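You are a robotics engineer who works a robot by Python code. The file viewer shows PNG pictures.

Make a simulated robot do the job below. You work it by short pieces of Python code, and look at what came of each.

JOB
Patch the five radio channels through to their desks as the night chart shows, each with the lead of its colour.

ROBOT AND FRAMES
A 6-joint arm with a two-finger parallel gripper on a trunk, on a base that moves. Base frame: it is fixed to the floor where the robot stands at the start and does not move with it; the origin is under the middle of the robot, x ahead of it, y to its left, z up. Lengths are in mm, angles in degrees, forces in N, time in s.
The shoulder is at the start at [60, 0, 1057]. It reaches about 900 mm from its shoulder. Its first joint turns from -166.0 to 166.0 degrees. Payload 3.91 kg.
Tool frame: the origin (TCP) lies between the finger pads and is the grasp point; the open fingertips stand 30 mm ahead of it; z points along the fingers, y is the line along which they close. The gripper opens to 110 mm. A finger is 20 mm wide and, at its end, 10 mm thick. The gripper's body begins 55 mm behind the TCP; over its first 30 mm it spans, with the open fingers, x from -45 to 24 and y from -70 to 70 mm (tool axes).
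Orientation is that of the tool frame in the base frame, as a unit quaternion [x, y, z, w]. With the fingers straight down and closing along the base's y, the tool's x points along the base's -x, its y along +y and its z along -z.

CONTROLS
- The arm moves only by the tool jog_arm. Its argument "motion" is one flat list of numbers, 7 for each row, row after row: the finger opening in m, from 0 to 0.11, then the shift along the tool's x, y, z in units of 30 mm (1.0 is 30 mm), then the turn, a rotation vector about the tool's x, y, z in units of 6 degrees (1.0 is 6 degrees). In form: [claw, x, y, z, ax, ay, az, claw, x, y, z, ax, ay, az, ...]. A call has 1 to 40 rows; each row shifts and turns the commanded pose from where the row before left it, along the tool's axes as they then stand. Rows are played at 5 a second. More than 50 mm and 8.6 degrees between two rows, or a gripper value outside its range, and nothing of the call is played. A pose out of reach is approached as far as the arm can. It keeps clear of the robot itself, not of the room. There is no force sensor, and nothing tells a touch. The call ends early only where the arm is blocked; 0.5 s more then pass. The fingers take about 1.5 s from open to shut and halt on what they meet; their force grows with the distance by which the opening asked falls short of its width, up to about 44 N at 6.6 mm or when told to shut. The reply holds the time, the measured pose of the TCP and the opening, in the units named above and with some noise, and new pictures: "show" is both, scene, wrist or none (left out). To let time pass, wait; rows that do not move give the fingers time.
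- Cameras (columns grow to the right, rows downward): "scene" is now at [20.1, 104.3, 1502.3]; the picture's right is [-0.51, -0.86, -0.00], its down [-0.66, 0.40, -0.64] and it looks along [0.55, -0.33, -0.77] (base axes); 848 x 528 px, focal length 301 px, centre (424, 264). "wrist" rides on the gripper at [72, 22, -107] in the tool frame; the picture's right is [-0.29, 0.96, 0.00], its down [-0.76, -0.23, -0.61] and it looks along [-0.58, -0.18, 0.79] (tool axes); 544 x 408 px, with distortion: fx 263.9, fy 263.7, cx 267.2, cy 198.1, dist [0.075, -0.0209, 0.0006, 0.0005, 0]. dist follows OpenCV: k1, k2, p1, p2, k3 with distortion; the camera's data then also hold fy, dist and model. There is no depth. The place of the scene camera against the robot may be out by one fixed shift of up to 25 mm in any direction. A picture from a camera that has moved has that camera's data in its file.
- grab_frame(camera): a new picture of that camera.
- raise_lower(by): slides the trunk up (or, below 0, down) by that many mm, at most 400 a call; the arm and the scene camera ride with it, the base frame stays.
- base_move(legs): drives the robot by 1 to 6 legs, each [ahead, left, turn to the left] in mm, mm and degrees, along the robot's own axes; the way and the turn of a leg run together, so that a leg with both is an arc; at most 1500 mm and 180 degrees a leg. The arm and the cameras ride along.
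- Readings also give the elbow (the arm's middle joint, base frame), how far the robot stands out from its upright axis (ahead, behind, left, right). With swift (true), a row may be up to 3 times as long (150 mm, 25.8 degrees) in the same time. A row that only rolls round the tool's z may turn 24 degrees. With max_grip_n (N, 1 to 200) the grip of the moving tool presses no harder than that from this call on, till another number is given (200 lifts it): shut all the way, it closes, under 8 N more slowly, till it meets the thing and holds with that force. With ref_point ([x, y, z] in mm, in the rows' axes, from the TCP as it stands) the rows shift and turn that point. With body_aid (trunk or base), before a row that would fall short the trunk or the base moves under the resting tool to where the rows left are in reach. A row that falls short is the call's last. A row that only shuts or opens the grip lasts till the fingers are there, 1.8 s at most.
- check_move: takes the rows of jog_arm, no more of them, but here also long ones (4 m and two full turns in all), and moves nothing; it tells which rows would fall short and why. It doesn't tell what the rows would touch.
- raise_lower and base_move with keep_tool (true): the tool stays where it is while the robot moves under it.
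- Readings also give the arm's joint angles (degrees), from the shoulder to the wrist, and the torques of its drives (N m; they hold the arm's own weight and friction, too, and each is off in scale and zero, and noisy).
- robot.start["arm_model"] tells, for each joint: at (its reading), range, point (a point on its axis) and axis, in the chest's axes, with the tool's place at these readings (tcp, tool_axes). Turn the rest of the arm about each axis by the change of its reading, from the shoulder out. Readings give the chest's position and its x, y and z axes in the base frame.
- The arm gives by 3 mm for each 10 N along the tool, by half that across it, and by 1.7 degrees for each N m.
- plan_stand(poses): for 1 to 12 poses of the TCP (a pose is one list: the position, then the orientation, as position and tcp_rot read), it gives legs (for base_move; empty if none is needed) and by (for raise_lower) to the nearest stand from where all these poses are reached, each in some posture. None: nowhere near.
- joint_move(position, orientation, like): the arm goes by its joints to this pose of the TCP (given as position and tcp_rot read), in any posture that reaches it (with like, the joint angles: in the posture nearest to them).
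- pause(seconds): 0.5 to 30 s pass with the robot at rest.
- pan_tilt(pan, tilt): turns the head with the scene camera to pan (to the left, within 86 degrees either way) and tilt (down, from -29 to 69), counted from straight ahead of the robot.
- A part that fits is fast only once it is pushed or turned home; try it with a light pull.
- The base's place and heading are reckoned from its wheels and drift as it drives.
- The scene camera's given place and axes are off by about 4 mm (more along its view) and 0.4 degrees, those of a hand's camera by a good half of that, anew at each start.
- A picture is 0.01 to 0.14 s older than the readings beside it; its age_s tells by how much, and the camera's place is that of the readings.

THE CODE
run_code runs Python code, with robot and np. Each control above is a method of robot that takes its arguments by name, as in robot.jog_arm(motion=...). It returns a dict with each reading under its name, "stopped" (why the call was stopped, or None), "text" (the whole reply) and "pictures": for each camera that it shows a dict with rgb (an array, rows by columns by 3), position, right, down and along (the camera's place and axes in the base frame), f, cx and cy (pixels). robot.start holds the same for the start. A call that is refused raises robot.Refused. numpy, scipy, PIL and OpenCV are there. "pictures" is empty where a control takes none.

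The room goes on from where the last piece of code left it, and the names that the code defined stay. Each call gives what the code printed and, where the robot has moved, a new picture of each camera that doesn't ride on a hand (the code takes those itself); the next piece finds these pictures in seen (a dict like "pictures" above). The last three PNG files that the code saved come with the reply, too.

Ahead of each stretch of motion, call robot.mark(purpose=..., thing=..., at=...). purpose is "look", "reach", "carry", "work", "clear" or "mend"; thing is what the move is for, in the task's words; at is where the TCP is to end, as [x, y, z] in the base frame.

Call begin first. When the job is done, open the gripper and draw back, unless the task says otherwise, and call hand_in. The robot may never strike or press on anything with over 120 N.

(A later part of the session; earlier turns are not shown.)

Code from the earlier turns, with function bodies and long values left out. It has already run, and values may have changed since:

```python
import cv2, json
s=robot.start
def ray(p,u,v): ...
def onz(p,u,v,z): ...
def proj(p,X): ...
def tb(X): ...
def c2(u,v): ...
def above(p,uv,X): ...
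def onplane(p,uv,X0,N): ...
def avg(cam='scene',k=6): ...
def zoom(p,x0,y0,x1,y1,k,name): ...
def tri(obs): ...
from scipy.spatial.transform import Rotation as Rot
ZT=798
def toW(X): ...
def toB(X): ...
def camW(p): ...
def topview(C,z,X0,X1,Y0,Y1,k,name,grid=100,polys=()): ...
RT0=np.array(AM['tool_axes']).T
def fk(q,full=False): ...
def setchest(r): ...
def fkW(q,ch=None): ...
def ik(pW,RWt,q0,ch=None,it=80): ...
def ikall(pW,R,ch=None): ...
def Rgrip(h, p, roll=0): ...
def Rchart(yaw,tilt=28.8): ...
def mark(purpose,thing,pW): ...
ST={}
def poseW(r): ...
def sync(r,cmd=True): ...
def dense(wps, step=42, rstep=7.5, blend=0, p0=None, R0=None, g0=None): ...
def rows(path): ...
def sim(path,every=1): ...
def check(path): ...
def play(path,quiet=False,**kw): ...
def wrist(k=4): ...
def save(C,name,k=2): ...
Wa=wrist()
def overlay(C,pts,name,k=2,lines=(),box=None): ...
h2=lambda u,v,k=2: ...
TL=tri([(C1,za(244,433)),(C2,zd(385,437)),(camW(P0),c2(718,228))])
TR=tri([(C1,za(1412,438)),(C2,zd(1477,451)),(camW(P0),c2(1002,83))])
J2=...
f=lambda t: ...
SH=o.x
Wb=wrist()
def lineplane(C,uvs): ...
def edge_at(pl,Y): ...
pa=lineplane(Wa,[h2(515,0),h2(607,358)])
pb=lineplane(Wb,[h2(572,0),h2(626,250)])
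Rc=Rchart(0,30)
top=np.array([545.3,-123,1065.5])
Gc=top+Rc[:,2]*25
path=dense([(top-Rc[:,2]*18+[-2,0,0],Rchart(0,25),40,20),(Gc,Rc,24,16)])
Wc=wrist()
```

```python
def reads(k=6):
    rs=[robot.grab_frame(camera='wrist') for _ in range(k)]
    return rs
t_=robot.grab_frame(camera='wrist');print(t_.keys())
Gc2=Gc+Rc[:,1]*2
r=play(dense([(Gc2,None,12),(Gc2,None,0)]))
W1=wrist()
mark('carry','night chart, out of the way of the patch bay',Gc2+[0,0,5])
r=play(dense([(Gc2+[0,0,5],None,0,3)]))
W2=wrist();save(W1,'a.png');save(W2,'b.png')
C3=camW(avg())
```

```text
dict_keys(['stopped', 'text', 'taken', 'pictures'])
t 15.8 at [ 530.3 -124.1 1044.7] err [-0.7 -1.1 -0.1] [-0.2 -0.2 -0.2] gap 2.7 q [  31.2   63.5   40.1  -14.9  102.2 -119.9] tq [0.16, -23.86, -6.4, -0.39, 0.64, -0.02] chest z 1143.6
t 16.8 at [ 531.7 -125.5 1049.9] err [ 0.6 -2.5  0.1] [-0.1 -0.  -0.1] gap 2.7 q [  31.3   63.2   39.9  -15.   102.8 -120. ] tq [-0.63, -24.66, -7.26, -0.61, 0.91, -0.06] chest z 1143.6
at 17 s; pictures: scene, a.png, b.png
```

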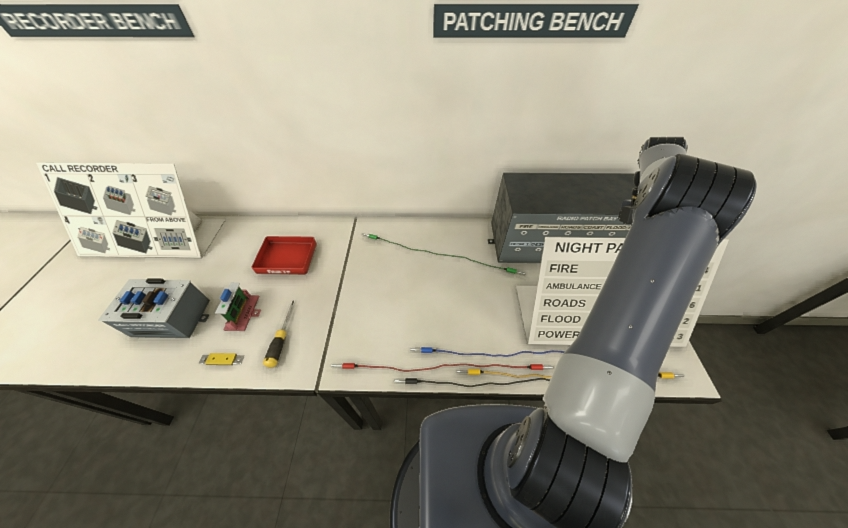

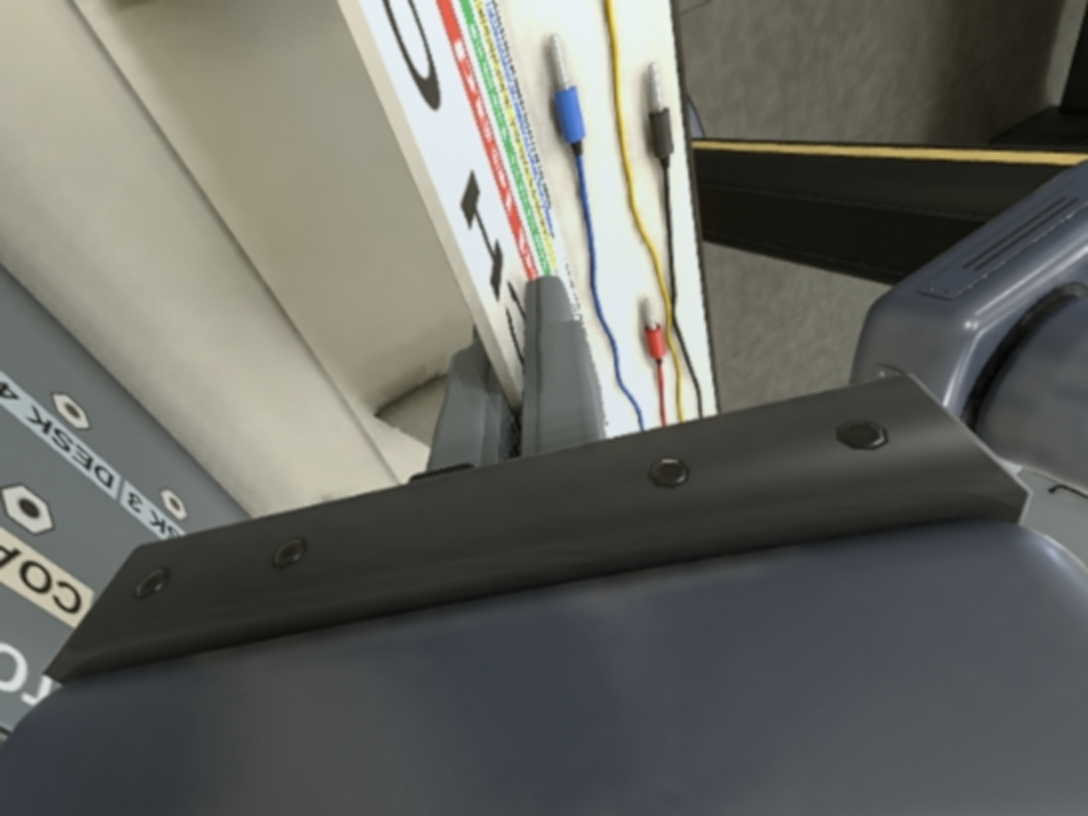

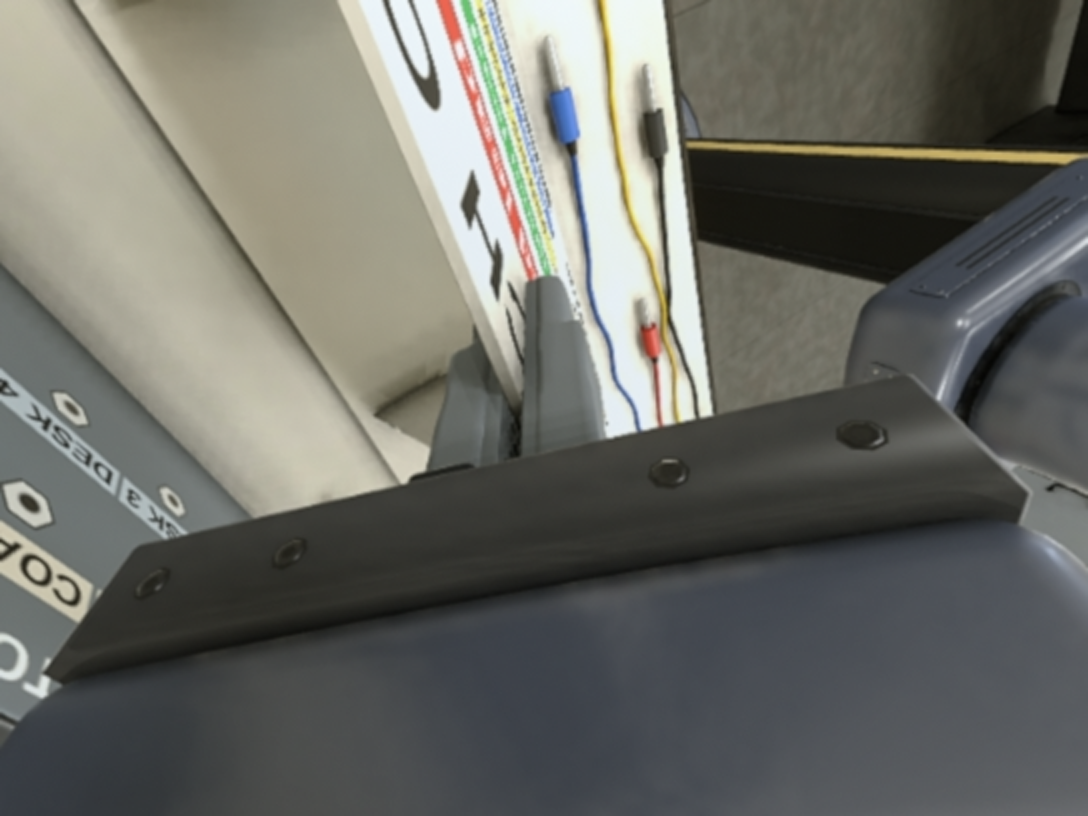

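```python
CHC=np.array([(-135,213),(60,213),(60,-213),(-135,-213)],float)
def foot(P,yaw):
    c,s_=np.cos(np.radians(yaw)),np.sin(np.radians(yaw));return P[:2]+CHC@np.array([[c,s_],[-s_,c]])
def clear_bay(F):
    pts=np.concatenate([np.linspace(F[i],F[(i+1)%4],60) for i in range(4)])
    dx=np.maximum(678-pts[:,0],0);dy=np.maximum(pts[:,1]-135,0);return np.hypot(dx,dy).min()
z0=Gc2[2]
wp=[((531,-110,z0+32),0),((532,40,z0+42),-6),((540,250,z0+42),-36),((552,450,z0+42),-70),((561,570,z0+38),-88),((562,602,z0+26),-90)]
path=dense([(p,Rchart(y,30),0,36) for p,y in wp],blend=1)
for P,R,g in path[::2]:
    yaw=np.degrees(np.arctan2(R[1,0],R[0,0]))+90; yaw=(yaw+180)%360-180;F=foot(P,yaw);print(P.round(0),round(yaw),'bay',round(clear_bay(F)),'minX',F[:,0].min().round(),'maxY',F[:,1].max().round())
sim(path,4);check(path)
```

```text
[ 531. -106. 1071.] 0 bay 87 minX 396.0 maxY 107.0
[ 531.  -50. 1081.] -2 bay 79 minX 388.0 maxY 168.0
[ 532.   10. 1085.] -5 bay 75 minX 379.0 maxY 234.0
[ 533.   75. 1087.] -11 bay 71 minX 360.0 maxY 310.0
[ 536.  145. 1087.] -21 bay 76 minX 334.0 maxY 392.0
[ 539.  215. 1087.] -31 bay 101 minX 313.0 maxY 467.0
[ 542.  283. 1087.] -42 bay 140 minX 300.0 maxY 532.0
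[ 546.  350. 1087.] -53 bay 191 minX 295.0 maxY 586.0
[ 550.  417. 1087.] -64 bay 249 minX 300.0 maxY 631.0
[ 554.  480. 1086.] -74 bay 306 minX 313.0 maxY 667.0
[ 559.  540. 1084.] -84 bay 356 minX 332.0 maxY 698.0
[ 562.  602. 1071.] -90 bay 407 minX 349.0 maxY 737.0
0 [ 531. -106. 1071.] [  30.   60.   42.  -14.  104. -119.] dq 3 
4 [ 532.   10. 1085.] [  20.   52.   56.   -7.  102. -104.] dq 4 
8 [ 536.  145. 1087.] [ 10.  47.  63.   6.  99. -79.] dq 7 
12 [ 542.  283. 1087.] [ -1.  45.  68.  20.  89. -50.] dq 7 
16 [ 550.  417. 1087.] [-13.  43.  70.  31.  75. -22.] dq 7 
20 [ 559.  540. 1084.] [-26.  46.  66.  32.  61.   6.] dq 7 
22 [ 562.  602. 1071.] [-32.  51.  60.  31.  56.  18.] dq 5 
every row is in reach
at 17 s; pictures: scene
```

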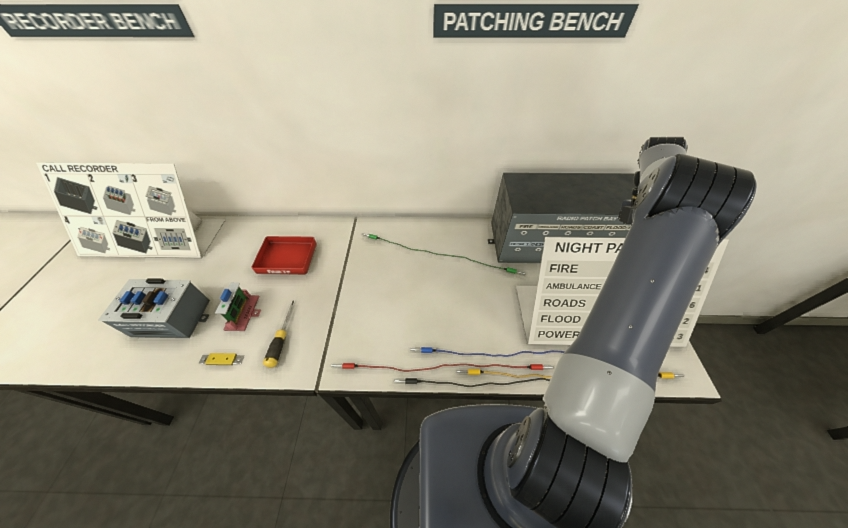

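```python
wp[-1]=((560,602,z0+26),-90)
path=dense([(p,Rchart(y,30),0,36) for p,y in wp],blend=1)
mark('carry','night chart, out of the way of the patch bay',(560,602,z0))
r=play(path)
C3=camW(avg());W3=wrist();save(W3,'a.png')
zoom(C3,270,190,530,400,5,'b.png')
```

```text
t 22.5 at [ 562.7  602.3 1068.4] err [ 2.7  0.3 -2.4] [-0.5  0.3 -0.1] gap 2.7 q [-31.8  50.7  60.6  30.2  55.7  18.6] tq [0.29, -23.41, -7.2, 0.85, -0.34, -0.09] chest z 1143.7
at 22 s; pictures: scene, a.png, b.png
```

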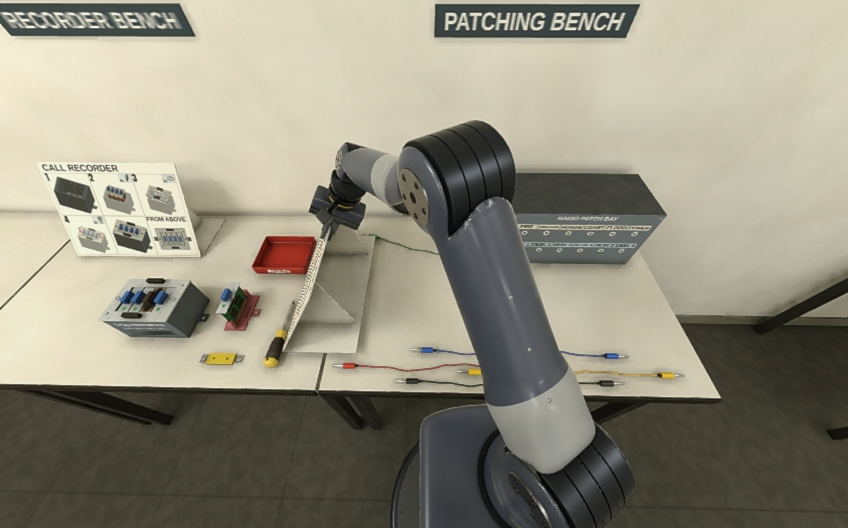

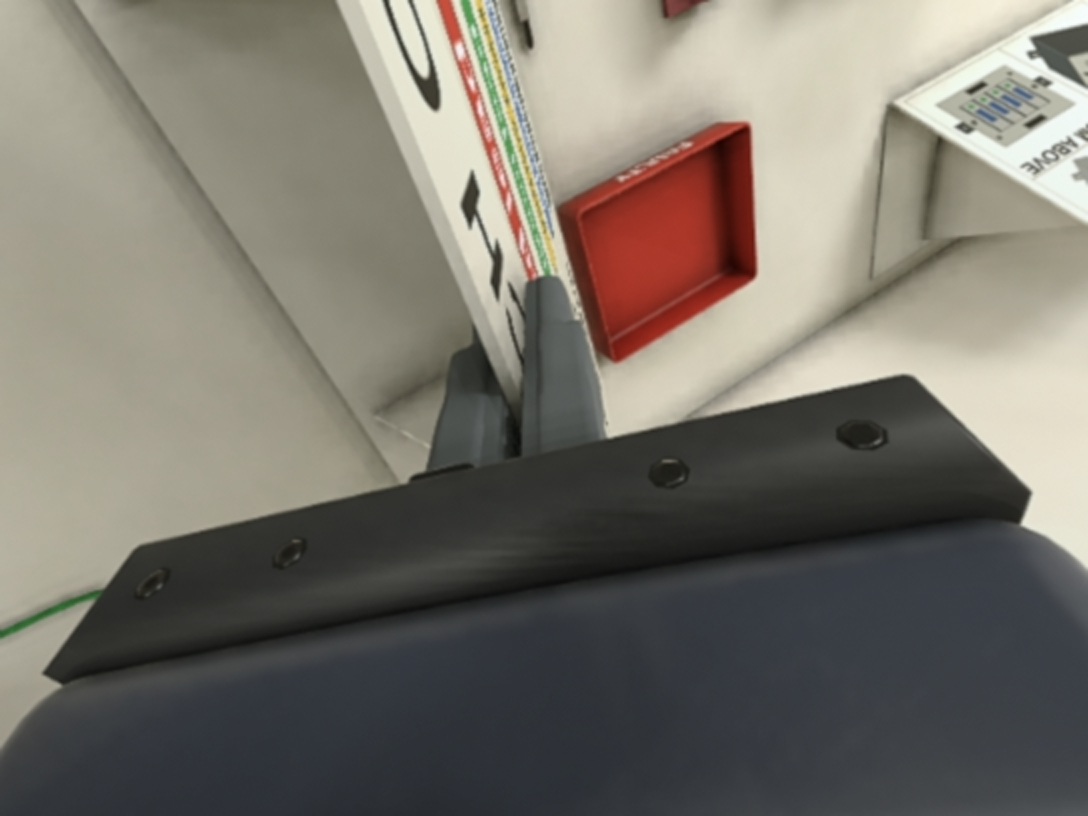

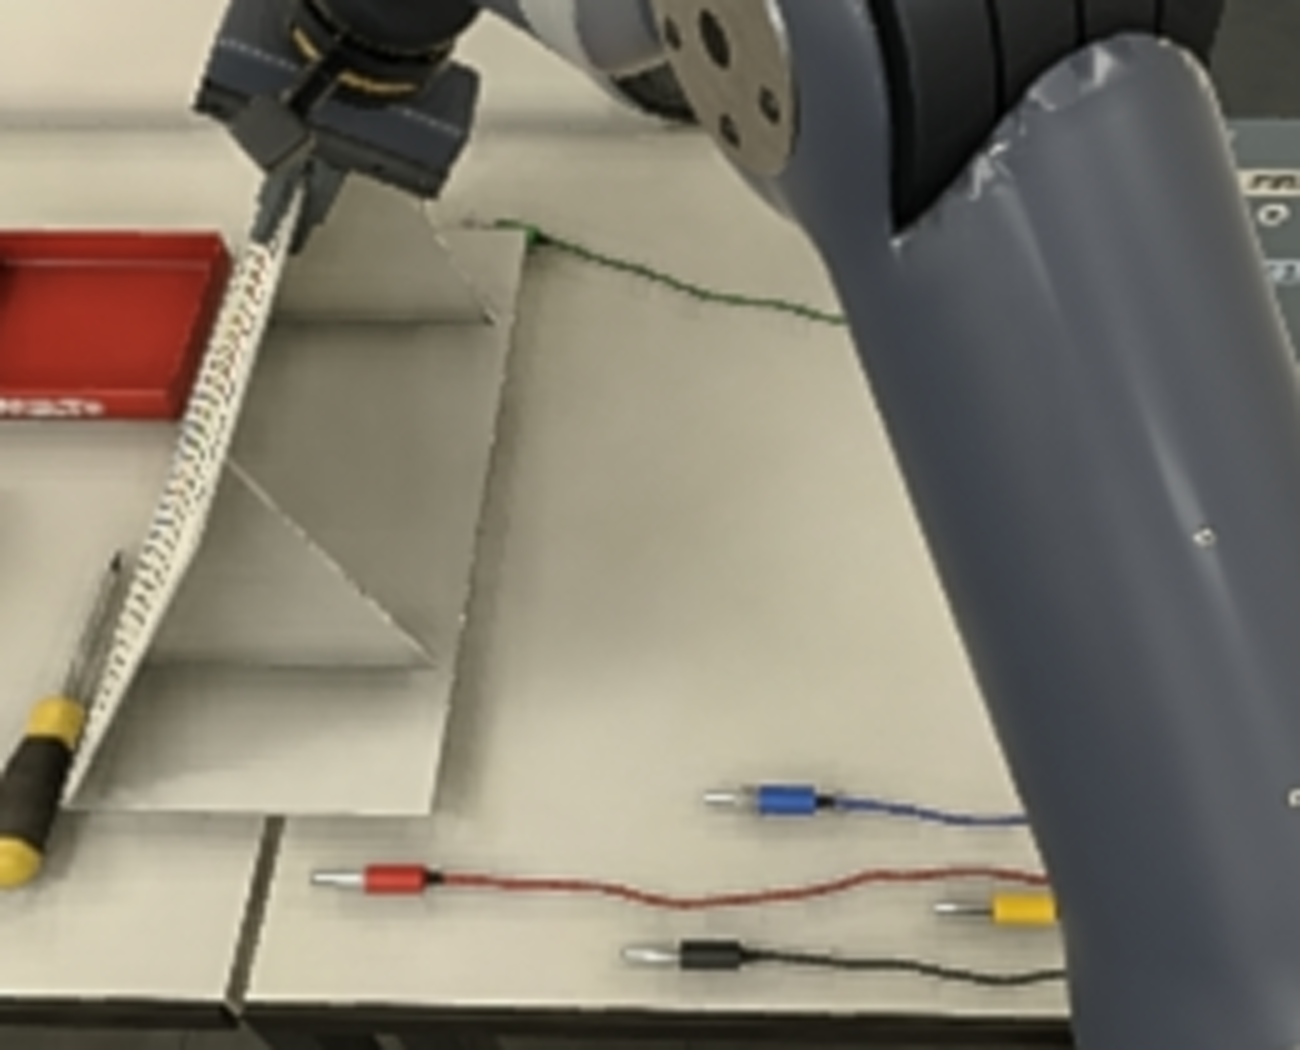

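```python
zz=lambda u,v:(270+(u+.5)/5-.5,190+(v+.5)/5-.5)
for nm,q,z in [('foot nr',(431,815),ZT+26),('foot nl',(62,808),ZT+26),('foot fr',(528,230),ZT+26),('r1',(395,878),ZT+8),('g boot',(542,238),ZT+8),('screwd',(70,770),ZT+14),('tray',(180,418),ZT)]:
    print(nm,onz(C3,*zz(*q),z))
```

```text
foot nr [353.7 531.3 824. ]
foot nl [353.8 725.1 824. ]
foot fr [772.2 529.9 824. ]
r1 [326.6 549.  806. ]
g boot [781.6 523.4 806. ]
screwd [379.7 733.3 812. ]
tray [625.7 742.1 798. ]
at 22 s; pictures: none, as the robot has not moved
```

```python
Rp=Rchart(-90,30);Pp=np.array([551,596,z0+1.5])
mark('carry','night chart, out of the way of the patch bay',Pp)
r=play(dense([(Pp+[0,0,10],Rp,0,16),(Pp,Rp,0,6)]))
PARK=dict(p=ST['pm'].copy(),cmd=Pp.copy())
W4=wrist()
up=Pp-Rp[:,2]*72
mark('clear','night chart',up)
r=play(dense([(Pp,None,32),(up,None,32,26)]))
C4=camW(avg());W5=wrist();save(W5,'a.png')
zoom(C4,270,190,530,400,5,'b.png')
# hand geometry in the tool frame
Cs=[]
for Wx in (Wa,Wb,Wc,W2,W3,W5): pass
print('cam in tool',ST['Rm'].T@(W5['position']-ST['pm']),[ (ST['Rm'].T@W5[k]).round(3).tolist() for k in ('right','down','along')])
CT=dict(W5);CT['position']=np.array([72,22,-107.])
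for k in ('right','down','along'): CT[k]=ST['Rm'].T@W5[k]
for q in [(46,672),(135,547),(908,376),(1030,492)]: print(onplane(CT,h2(*q),np.array([24,0,0.]),np.array([1,0,0.])),onplane(CT,h2(*q),np.array([0,0,-55.]),np.array([0,0,1.])))
```

```text
t 23.8 at [ 549.4  595.9 1045.1] err [-1.6 -0.1 -1.2] [-0.1  0.1 -0.1] gap 2.7 q [-31.6  50.7  65.2  32.5  51.6  15. ] tq [0.07, -21.54, -7.02, 0.81, -0.02, -0.05] chest z 1143.8
t 25.5 at [ 550.   559.6 1106.5] err [-1.  -0.4 -2.2] [-0.1  0.1 -0.1] gap 31.7 q [-28.4  43.2  67.   30.8  58.1  15.6] tq [-0.46, -19.11, -6.76, 0.5, -0.08, 0.09] chest z 1143.7
cam in tool [  71.    20.5 -107.6] [[-0.291, 0.957, 0.001], [-0.76, -0.23, -0.608], [-0.581, -0.178, 0.794]]
[ 24.  -55.6 -73.3] [ -2.  -97.5 -55. ]
[ 24.  -56.2 -54.9] [ 24.1 -56.  -55. ]
[ 24.   53.1 -54.7] [ 24.3  52.9 -55. ]
[ 24.   53.5 -72.9] [ -1.1  70.  -55. ]
at 26 s; pictures: scene, a.png, b.png
```

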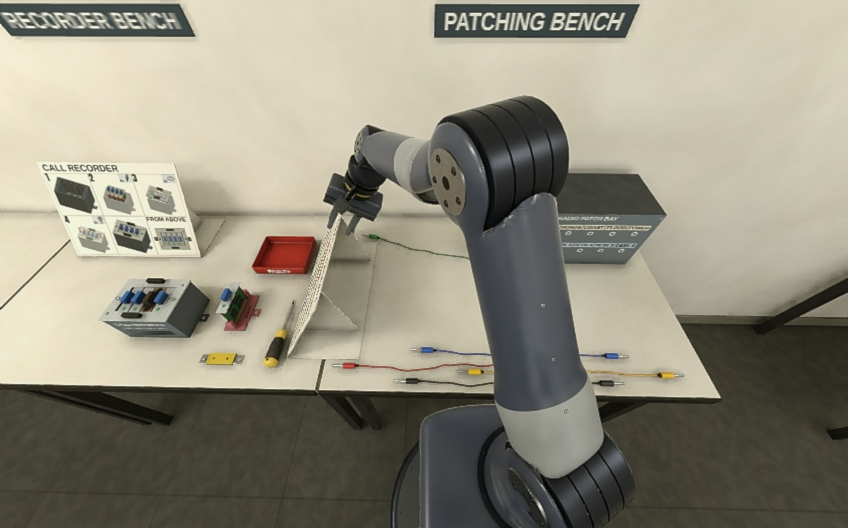

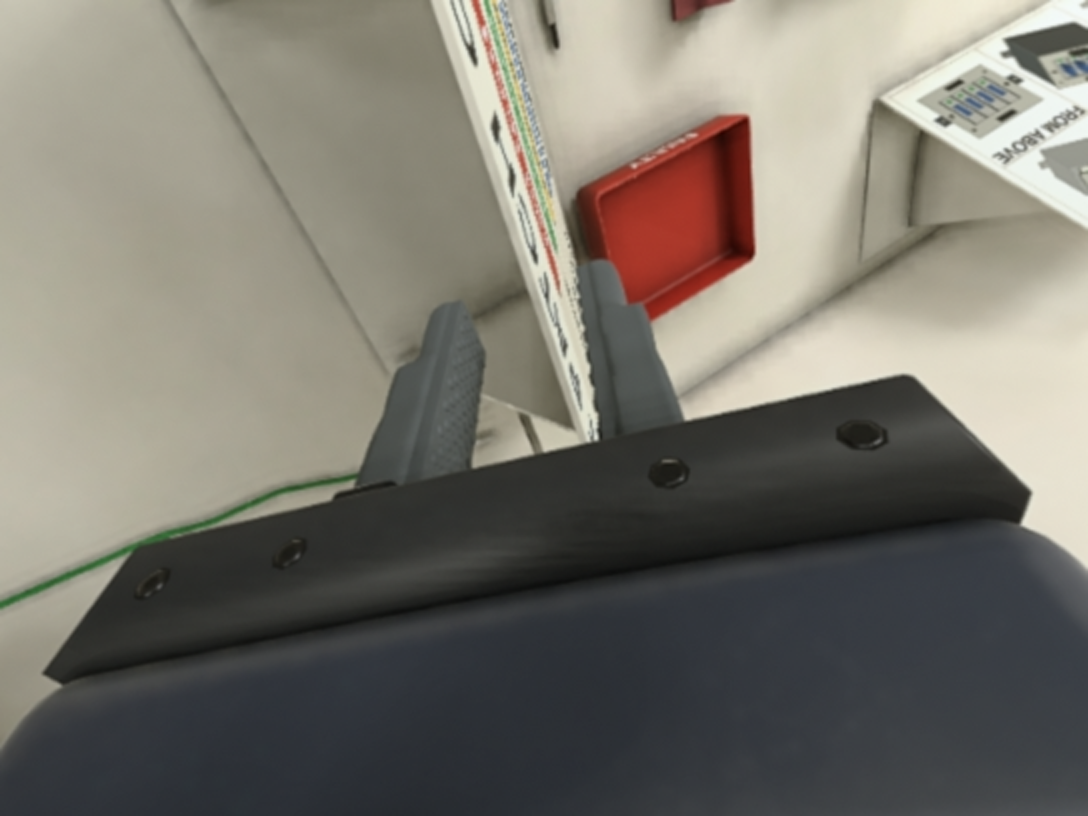

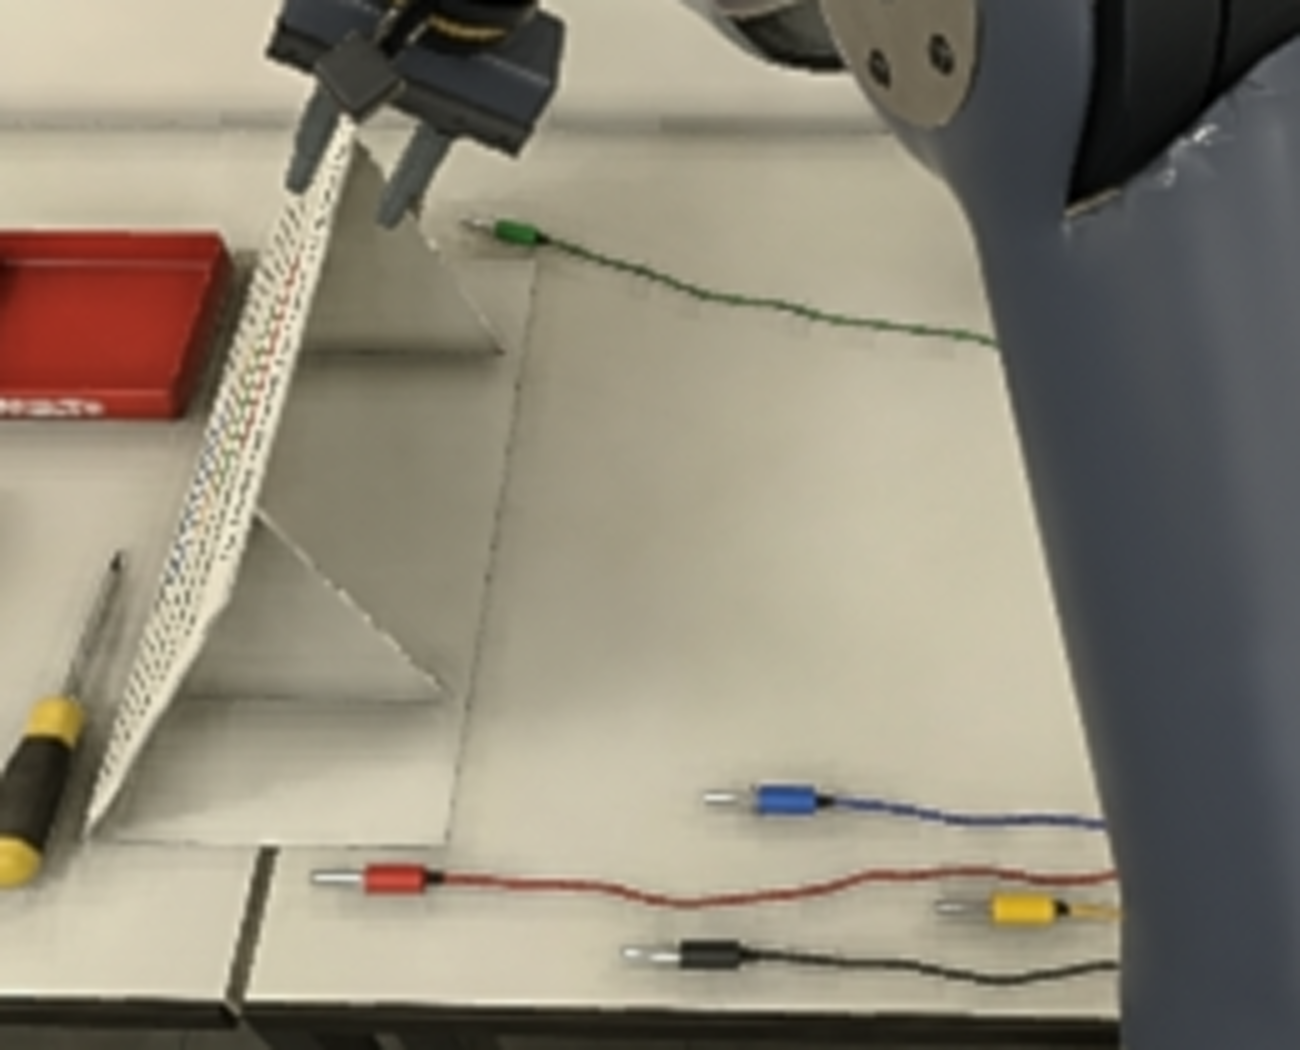

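```python
GZ=30.0
def tcp(G,R): return np.array(G,float)-R[:,2]*GZ
Rg=Rgrip(-85,45)
P=tcp((612,112,915),Rg)
path=dense([((560,500,1105),None,32),(P,Rg,30)],blend=2)
sim(path,3);check(path)
mark('reach','green lead, first plug',tcp((648,95,811),Rg))
r=play(path)
Wg1=wrist(6);save(Wg1,'a.png')
for i in range(5): print(toW(robot.grab_frame(camera='wrist')['pictures']['wrist']['position']))
```

```text
0 [ 555.  530. 1106.] [-25.  42.  69.  32.  59.  12.] dq 4 
3 [ 566.  454. 1084.] [-19.  44.  67.  25.  69.  -1.] dq 5 
6 [ 576.  385. 1052.] [-16.  50.  62.  11.  79. -15.] dq 5 
9 [ 585.  317. 1021.] [-14.  54.  60.  -4.  82. -30.] dq 5 
12 [594. 248. 989.] [-13.  57.  63. -20.  79. -43.] dq 6 
15 [604. 179. 957.] [-10.  60.  69. -38.  69. -51.] dq 6 
17 [610. 133. 936.] [ -8.  61.  74. -53.  62. -52.] dq 8 
every row is in reach
t 29.6 at [608.4 131.3 936.1] err [-1.7 -1.8 -0.1] [-0.3  0.2 -0.2] gap 30.2 q [ -8.   61.5  74.5 -53.2  62.  -51.8] tq [-0.46, -20.57, -4.57, -0.56, 0.6, 0.0] chest z 1143.0
[ 585.7  153.  1063.1]
[ 585.7  153.  1063.1]
[ 585.7  153.  1063.1]
[ 585.7  153.  1063.1]
[ 585.7  153.  1063.1]
at 30 s; pictures: scene, a.png
```

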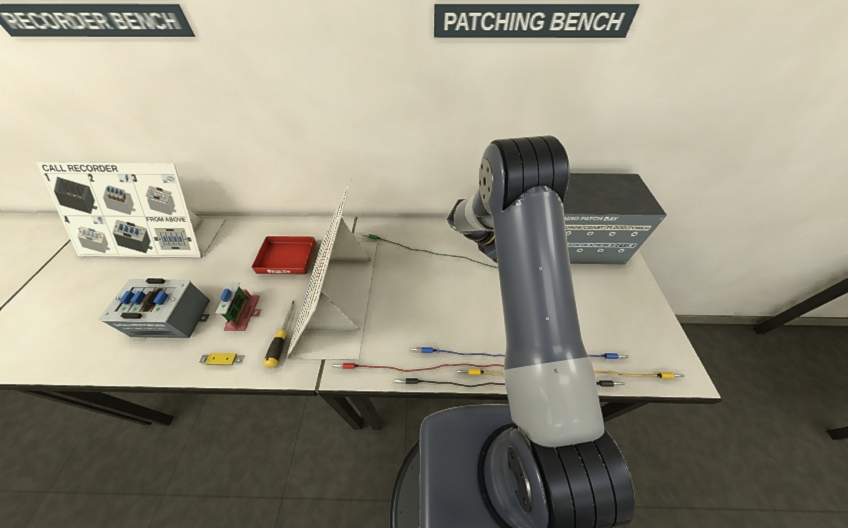

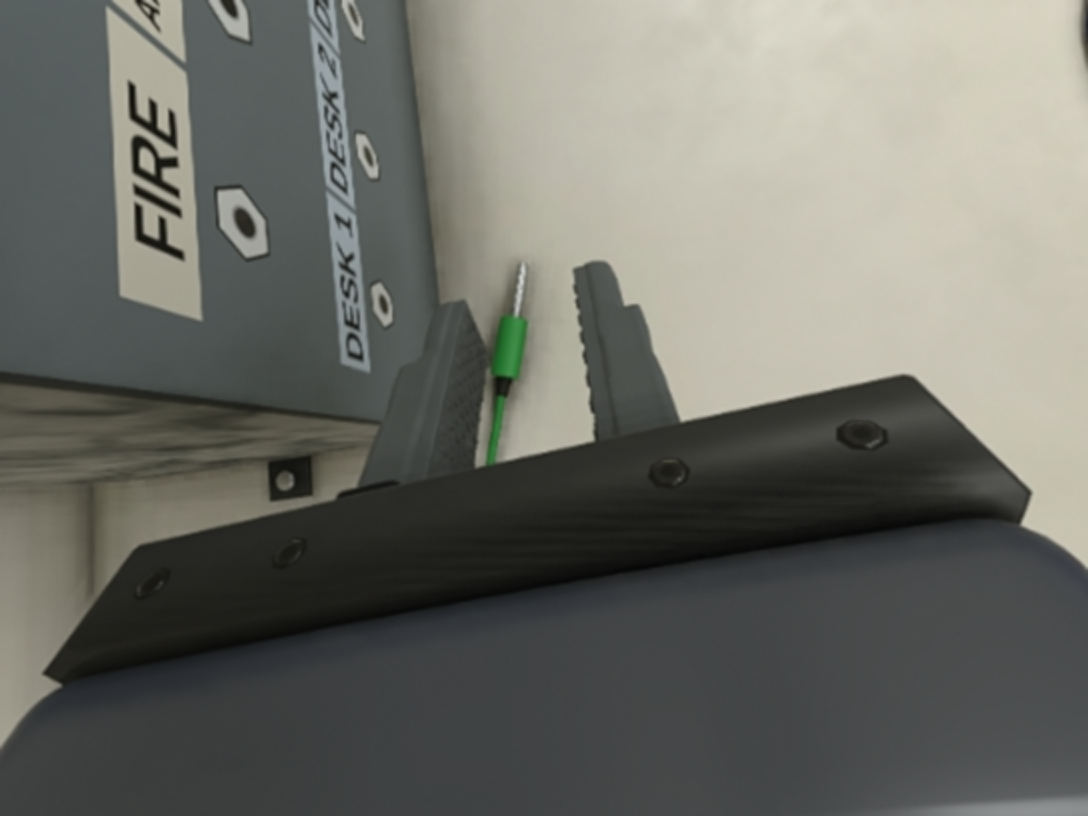

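```python
VIEWS=[Wa,Wb,Wc,W1,W2,Wg1]
zq=zoom(Wg1,215,115,295,215,12,'a.png')
X0=np.array([679,0,0.]);EX=np.array([1,0,0.])
print('FIRE',onplane(Wg1,h2(244,222),X0,EX),'D1',onplane(Wg1,h2(383,304),X0,EX),'D2',onplane(Wg1,h2(369,156),X0,EX))
print('bay side',onplane(Wg1,h2(0,374),X0+[2,0,0],EX),onplane(Wg1,h2(375,421),X0+[2,0,0],EX))
print('bay foot',onz(Wg1,*h2(408,0),802),onz(Wg1,*h2(438,290),802))
for q in [(524,262),(515,318),(505,378),(502,395)]: print(onz(Wg1,*h2(*q),810.5))
print('cam in tool',ST['Rm'].T@(Wg1['position']-ST['pm']))
```

```text
FIRE [679.   78.9 946.1] D1 [679.   79.  871.9] D2 [679.   15.2 871.4]
bay side [681.  127.4 997.2] [681.  127.  882.8]
bay foot [ 679.5 -120.   802. ] [680.9  50.1 802. ]
[630.7  47.7 810.5]
[638.9  75.6 810.5]
[647.7 105.1 810.5]
[650.3 113.4 810.5]
cam in tool [  73.7   21.3 -106. ]
at 30 s; pictures: a.png
```

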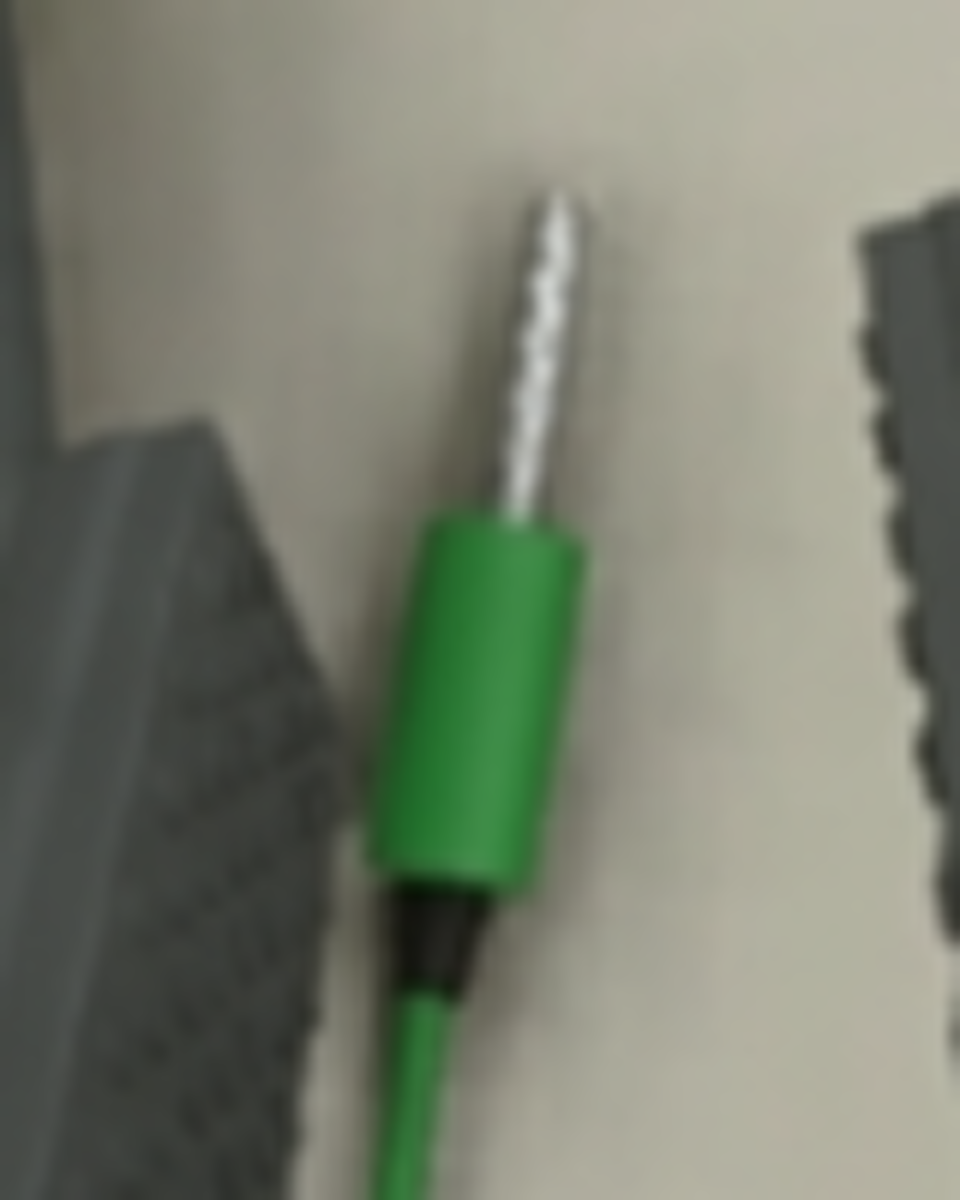

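```python
def hole(C,uv,rad=5,dark=None):
    # centre of a jack's dark hole inside its bright nut
    g=C['rgb'].astype(float).mean(2);k=8;u0,v0=int(round(uv[0])),int(round(uv[1]));R_=rad+6
    if u0-R_<0 or v0-R_<0 or u0+R_>=g.shape[1] or v0+R_>=g.shape[0]: return None
    sub=cv2.resize(g[v0-R_:v0+R_+1,u0-R_:u0+R_+1],None,fx=k,fy=k,interpolation=cv2.INTER_CUBIC)
    c=np.array([(uv[0]-u0+R_+.5)*k-.5,(uv[1]-v0+R_+.5)*k-.5]);yy,xx=np.mgrid[:sub.shape[0],:sub.shape[1]]
    near=np.hypot(xx-c[0],yy-c[1])<2.0*k;i=np.argmin(np.where(near,sub,999));y,x=np.unravel_index(i,sub.shape)
    lo=sub[y,x];hi=np.percentile(sub[np.hypot(xx-x,yy-y)<rad*k],85)
    for fr in (.5,.4,.3,.2):
        nL,L=cv2.connectedComponents((sub<lo+fr*(hi-lo)).astype(np.uint8));m=L==L[y,x]
        if not(m[0].any() or m[-1].any() or m[:,0].any() or m[:,-1].any()):
            return np.array([(xx[m].mean()+.5)/k-.5+u0-R_,(yy[m].mean()+.5)/k-.5+v0-R_])
def cmask(rgb,col):
    R,G,B=[rgb[...,i].astype(float) for i in range(3)]
    return {'blue':B-(R+G)/2,'green':G-(R+B)/2,'red':R-(G+B)/2,'yellow':(R+G)/2-B-15,'black':130-(R+G+B)/3}[col]
def body(C,uv,col,rad=22,opn=3.0):
    k=6;u0,v0=int(round(uv[0])),int(round(uv[1]));x0=max(0,u0-rad);y0=max(0,v0-rad)
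    m=cv2.resize(cmask(C['rgb'],col)[y0:v0+rad+1,x0:u0+rad+1],None,fx=k,fy=k,interpolation=cv2.INTER_CUBIC)
    y,x=int((uv[1]-y0+.5)*k),int((uv[0]-x0+.5)*k);lev=np.median(m[y-k:y+k,x-k:x+k]);bg=np.median(m)
    b=(m>(lev+bg)/2).astype(np.uint8);ks=int(opn*k)|1
    b=cv2.morphologyEx(b,cv2.MORPH_OPEN,cv2.getStructuringElement(cv2.MORPH_ELLIPSE,(ks,ks)))
    nL,L=cv2.connectedComponents(b);yy,xx=np.nonzero(L==L[y,x])
    return np.stack([(xx+.5)/k-.5+x0,(yy+.5)/k-.5+y0],1)
OBS=[]
for C,d in [(Wa,dict(FLOOD=(98,255),COAST=(172,340),ROADS=(231,407))),(Wb,dict(FLOOD=(87,210),COAST=(191,338),ROADS=(269,429))),(Wc,dict(COAST=(31,510),D4=(73,411),D3=(176,503))),(W2,dict(COAST=(28,502),D4=(70,407),D3=(172,500))),(Wg1,dict(FIRE=(244,222),D1=(383,304),D2=(369,156)))]:
    for nm,q in d.items():
        u=hole(C,h2(*q)); 
        if u is not None: OBS.append((C,nm,u))
for C,q in [(Wa,(586,137)),(Wb,(631,74)),(Wc,(571,116)),(W1,(570,115)),(W2,(565,116))]:
    OBS.append((C,'b2',body(C,h2(*q),'blue').mean(0)))
for nm in ['FLOOD','COAST','ROADS','b2']:
    ob=[(C,u) for C,n_,u in OBS if n_==nm];X,er=tri(ob);print(nm,X,round(er,2),[(proj(C,X)[0]-u).round(1).tolist() for C,u in ob])
for C,nm,u in OBS:
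    if nm!='b2':print(nm,onplane(C,u,X0,EX))
```

```text
FLOOD [ 676.5 -176.2  948.8] 0.5 [[-0.4, -0.3], [0.6, 0.5]]
COAST [ 676.2 -113.5  948.3] 1.17 [[-0.1, -0.7], [0.8, -0.3], [-1.0, 0.3], [-0.2, 1.8]]
ROADS [677.6 -49.5 947.3] 0.47 [[-0.2, -0.3], [0.2, 0.3]]
b2 [ 367.5 -126.   811.3] 0.75 [[-0.1, -0.2], [0.1, 0.1], [-0.0, -0.7], [-0.2, 0.4], [0.2, 0.4]]
FLOOD [ 679.  -175.2  946. ]
COAST [ 679.  -111.8  946. ]
ROADS [679.  -48.3 946. ]
FLOOD [ 679.  -176.3  943.2]
COAST [ 679.  -112.2  943.6]
ROADS [679.  -48.3 944. ]
COAST [ 679.  -110.9  942.3]
D4 [ 679.  -111.2  867.3]
D3 [679.  -47.1 867.9]
COAST [ 679.  -111.8  941.3]
D4 [ 679.  -111.9  865.9]
D3 [679.  -47.7 866.2]
FIRE [679.  79. 946.]
D1 [679.   79.  871.9]
D2 [679.   15.7 872.2]
at 30 s; pictures: none, as the robot has not moved
```

```python
CPOS=np.array([71.8,21.3,-107.2])
Cw0=s['pictures']['wrist'];Rs=RT0
CR=np.stack([Rs.T@Cw0[k] for k in ('right','down','along')],1)
U_,_,V_=np.linalg.svd(CR);CR=U_@V_
def camtcp(C):
    M=np.stack([C[k] for k in ('right','down','along')],1);U_,_,V_=np.linalg.svd(M);R=(U_@V_)@CR.T
    return C['position']-R@CPOS,R
def err(C):
    p,R=camtcp(C);return p-ST['p'],np.degrees(Rot.from_matrix(R@ST['R'].T).as_rotvec())
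np.set_printoptions(precision=2)
print(err(Wg1))
E,_=err(Wg1)
Rg=Rgrip(-88,45);G=np.array([642.5,93,812.5])
path=dense([(tcp((634,104,862),Rg)-E,Rg,32,30),(tcp(G+[0,2,16],Rg)-E,Rg,32,20),(tcp(G,Rg)-E,Rg,32,9)],blend=1)
sim(path,3)
mark('reach','green lead, first plug',tcp(G,Rg))
r=play(path)
Wg2=wrist(6);save(Wg2,'a.png');print(err(Wg2));p_,R_=camtcp(Wg2);print('G',p_+R_[:,2]*GZ)
zq=zoom(Wg2,205,80,325,230,8,'b.png')
```

```text
(array([-1.57, -3.64,  0.29]), array([-0.14,  0.2 , -0.17]))
0 [622. 131. 910.] [ -8.  66.  70. -53.  62. -51.] dq 5 
3 [642. 121. 852.] [ -6.  76.  61. -53.  62. -51.] dq 2 
5 [643. 118. 833.] [ -6.  78.  59. -53.  61. -50.] dq 1 
t 31.7 at [643.6 115.3 833.9] err [ 0.2 -2.5  0.5] [-0.35  0.35 -0.06] gap 32.2 q [ -5.8  78.3  59.2 -53.5  61.6 -50.3] tq [-0.17, -22.46, -4.42, -0.51, 0.55, -0.05] chest z 1142.9
(array([-1.69, -4.66,  0.76]), array([-0.22,  0.36, -0.03]))
G [642.23  91.91 813.05]
at 32 s; pictures: scene, a.png, b.png
```

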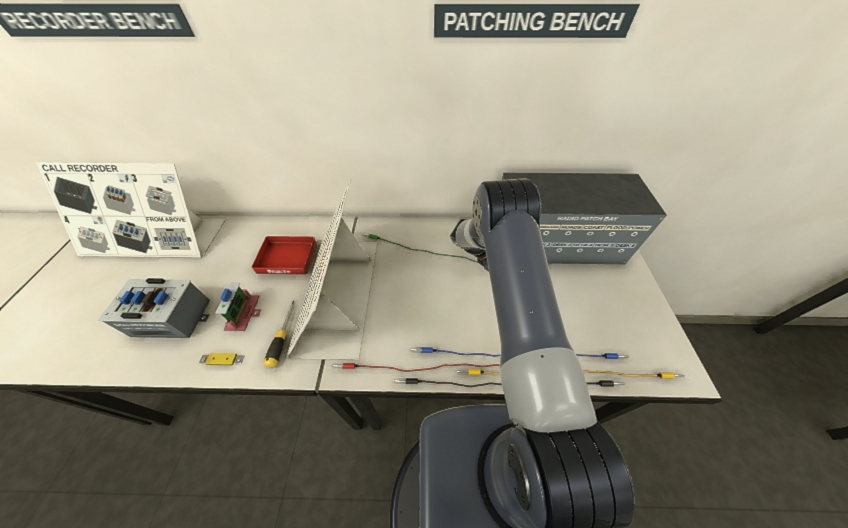

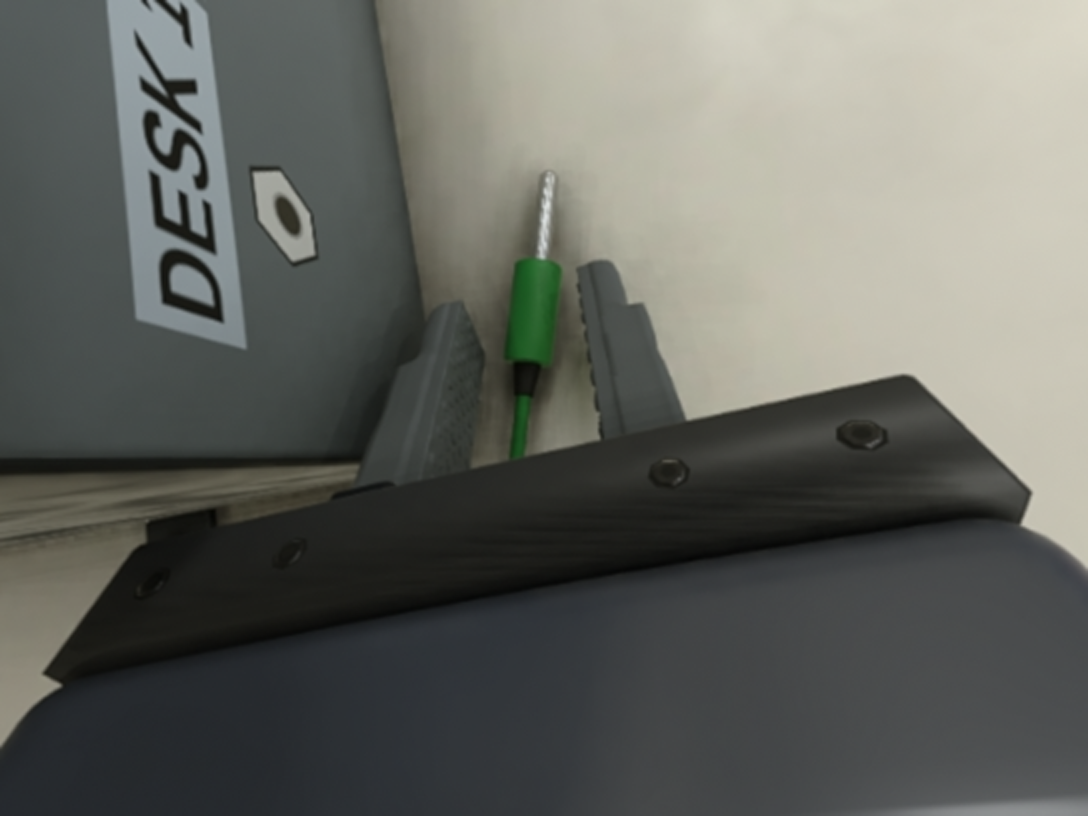

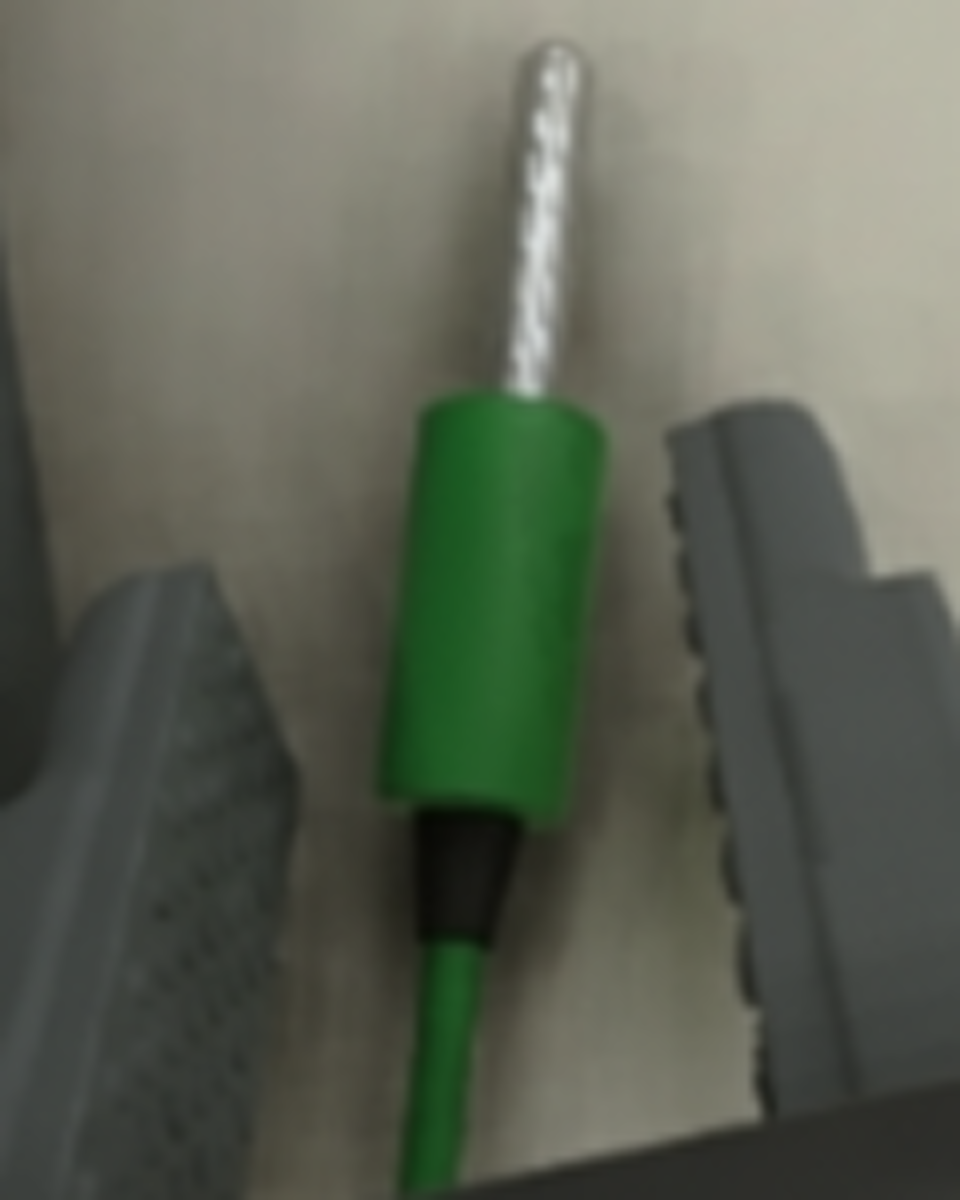

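```python
b1_=body(Wg1,h2(510,348),'green',26,6);b2_=body(Wg2,h2(533,312),'green',36,8)
def dims(C,pts,z):
    P=np.array([onz(C,*u,z) for u in pts[::7]])[:,:2];c=P.mean(0);w,v=np.linalg.eigh(np.cov((P-c).T));return c,np.sqrt(12*w),np.degrees(np.arctan2(v[1,1],v[0,1]))
for z in (806,809,812,815): print(z,dims(Wg1,b1_,z),dims(Wg2,b2_,z))
print(tri([(Wg1,b1_.mean(0)),(Wg2,b2_.mean(0))]))
u=hole(Wg2,h2(287,215),9);OBS.append((Wg2,'D1',u));print('D1',tri([(C,u) for C,n_,u in OBS if n_=='D1']))
CT=dict(Wg2);CT['position']=CPOS
for i,k in enumerate(('right','down','along')): CT[k]=CR[:,i]
for q in [(212,565),(298,772),(668,432)]: print(onplane(CT,zq(*q),np.array([0,0,30.]),np.array([0,0,1.])))
for q in [(46,672),(135,547),(908,376),(1030,492)]: print(onplane(CT,h2(*q),np.array([24,0,0.]),np.array([1,0,0.])))
```

```text
806 (array([644.48,  88.52]), array([13.97, 30.5 ]), np.float64(73.35597508344286)) (array([643.94,  87.49]), array([14.08, 31.29]), np.float64(74.38679626611126))
809 (array([643.79,  89.27]), array([13.81, 30.15]), np.float64(73.35597508344286)) (array([643.48,  88.47]), array([13.81, 30.68]), np.float64(74.38679626611129))
812 (array([643.11,  90.02]), array([13.65, 29.79]), np.float64(73.35597508344286)) (array([643.02,  89.44]), array([13.54, 30.07]), np.float64(74.38679626611126))
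815 (array([642.42,  90.77]), array([13.48, 29.43]), np.float64(73.35597508344289)) (array([642.57,  90.42]), array([13.27, 29.47]), np.float64(74.38679626611129))
(array([642.21,  91.06, 816.5 ]), np.float64(0.14182730004510602))
D1 (array([679.36,  78.57, 870.87]), np.float64(0.14196717929732017))
[ 10.81 -18.92  30.  ]
[ -7.41 -19.13  30.  ]
[11.08 14.75 30.  ]
[ 24.   -55.97 -73.39]
[ 24.   -56.64 -55.01]
[ 24.    52.38 -55.03]
[ 24.    52.75 -73.16]
at 32 s; pictures: none, as the robot has not moved
```

```python
P=ST['p']+[-0.5,-1.5,-2.7]
r=play(dense([(P,None,26),(P,None,0)]))
Wg3=wrist(6);save(Wg3,'a.png');print(err(Wg3));p_,R_=camtcp(Wg3);print('G',p_+R_[:,2]*GZ)
zq=zoom(Wg3,205,80,325,230,8,'b.png')
```

```text
t 32.4 at [642.  114.9 830.5] err [-0.9 -1.5 -0.2] [-0.31 -0.13 -0.14] gap 13.5 q [ -5.7  78.6  59.3 -54.   61.1 -49.5] tq [-0.12, -22.78, -4.34, -0.44, 0.58, -0.04] chest z 1142.9
(array([-0.41, -2.4 ,  0.46]), array([-0.23, -0.15,  0.04]))
G [643.24  92.66 810.06]
at 32 s; pictures: scene, a.png, b.png
```

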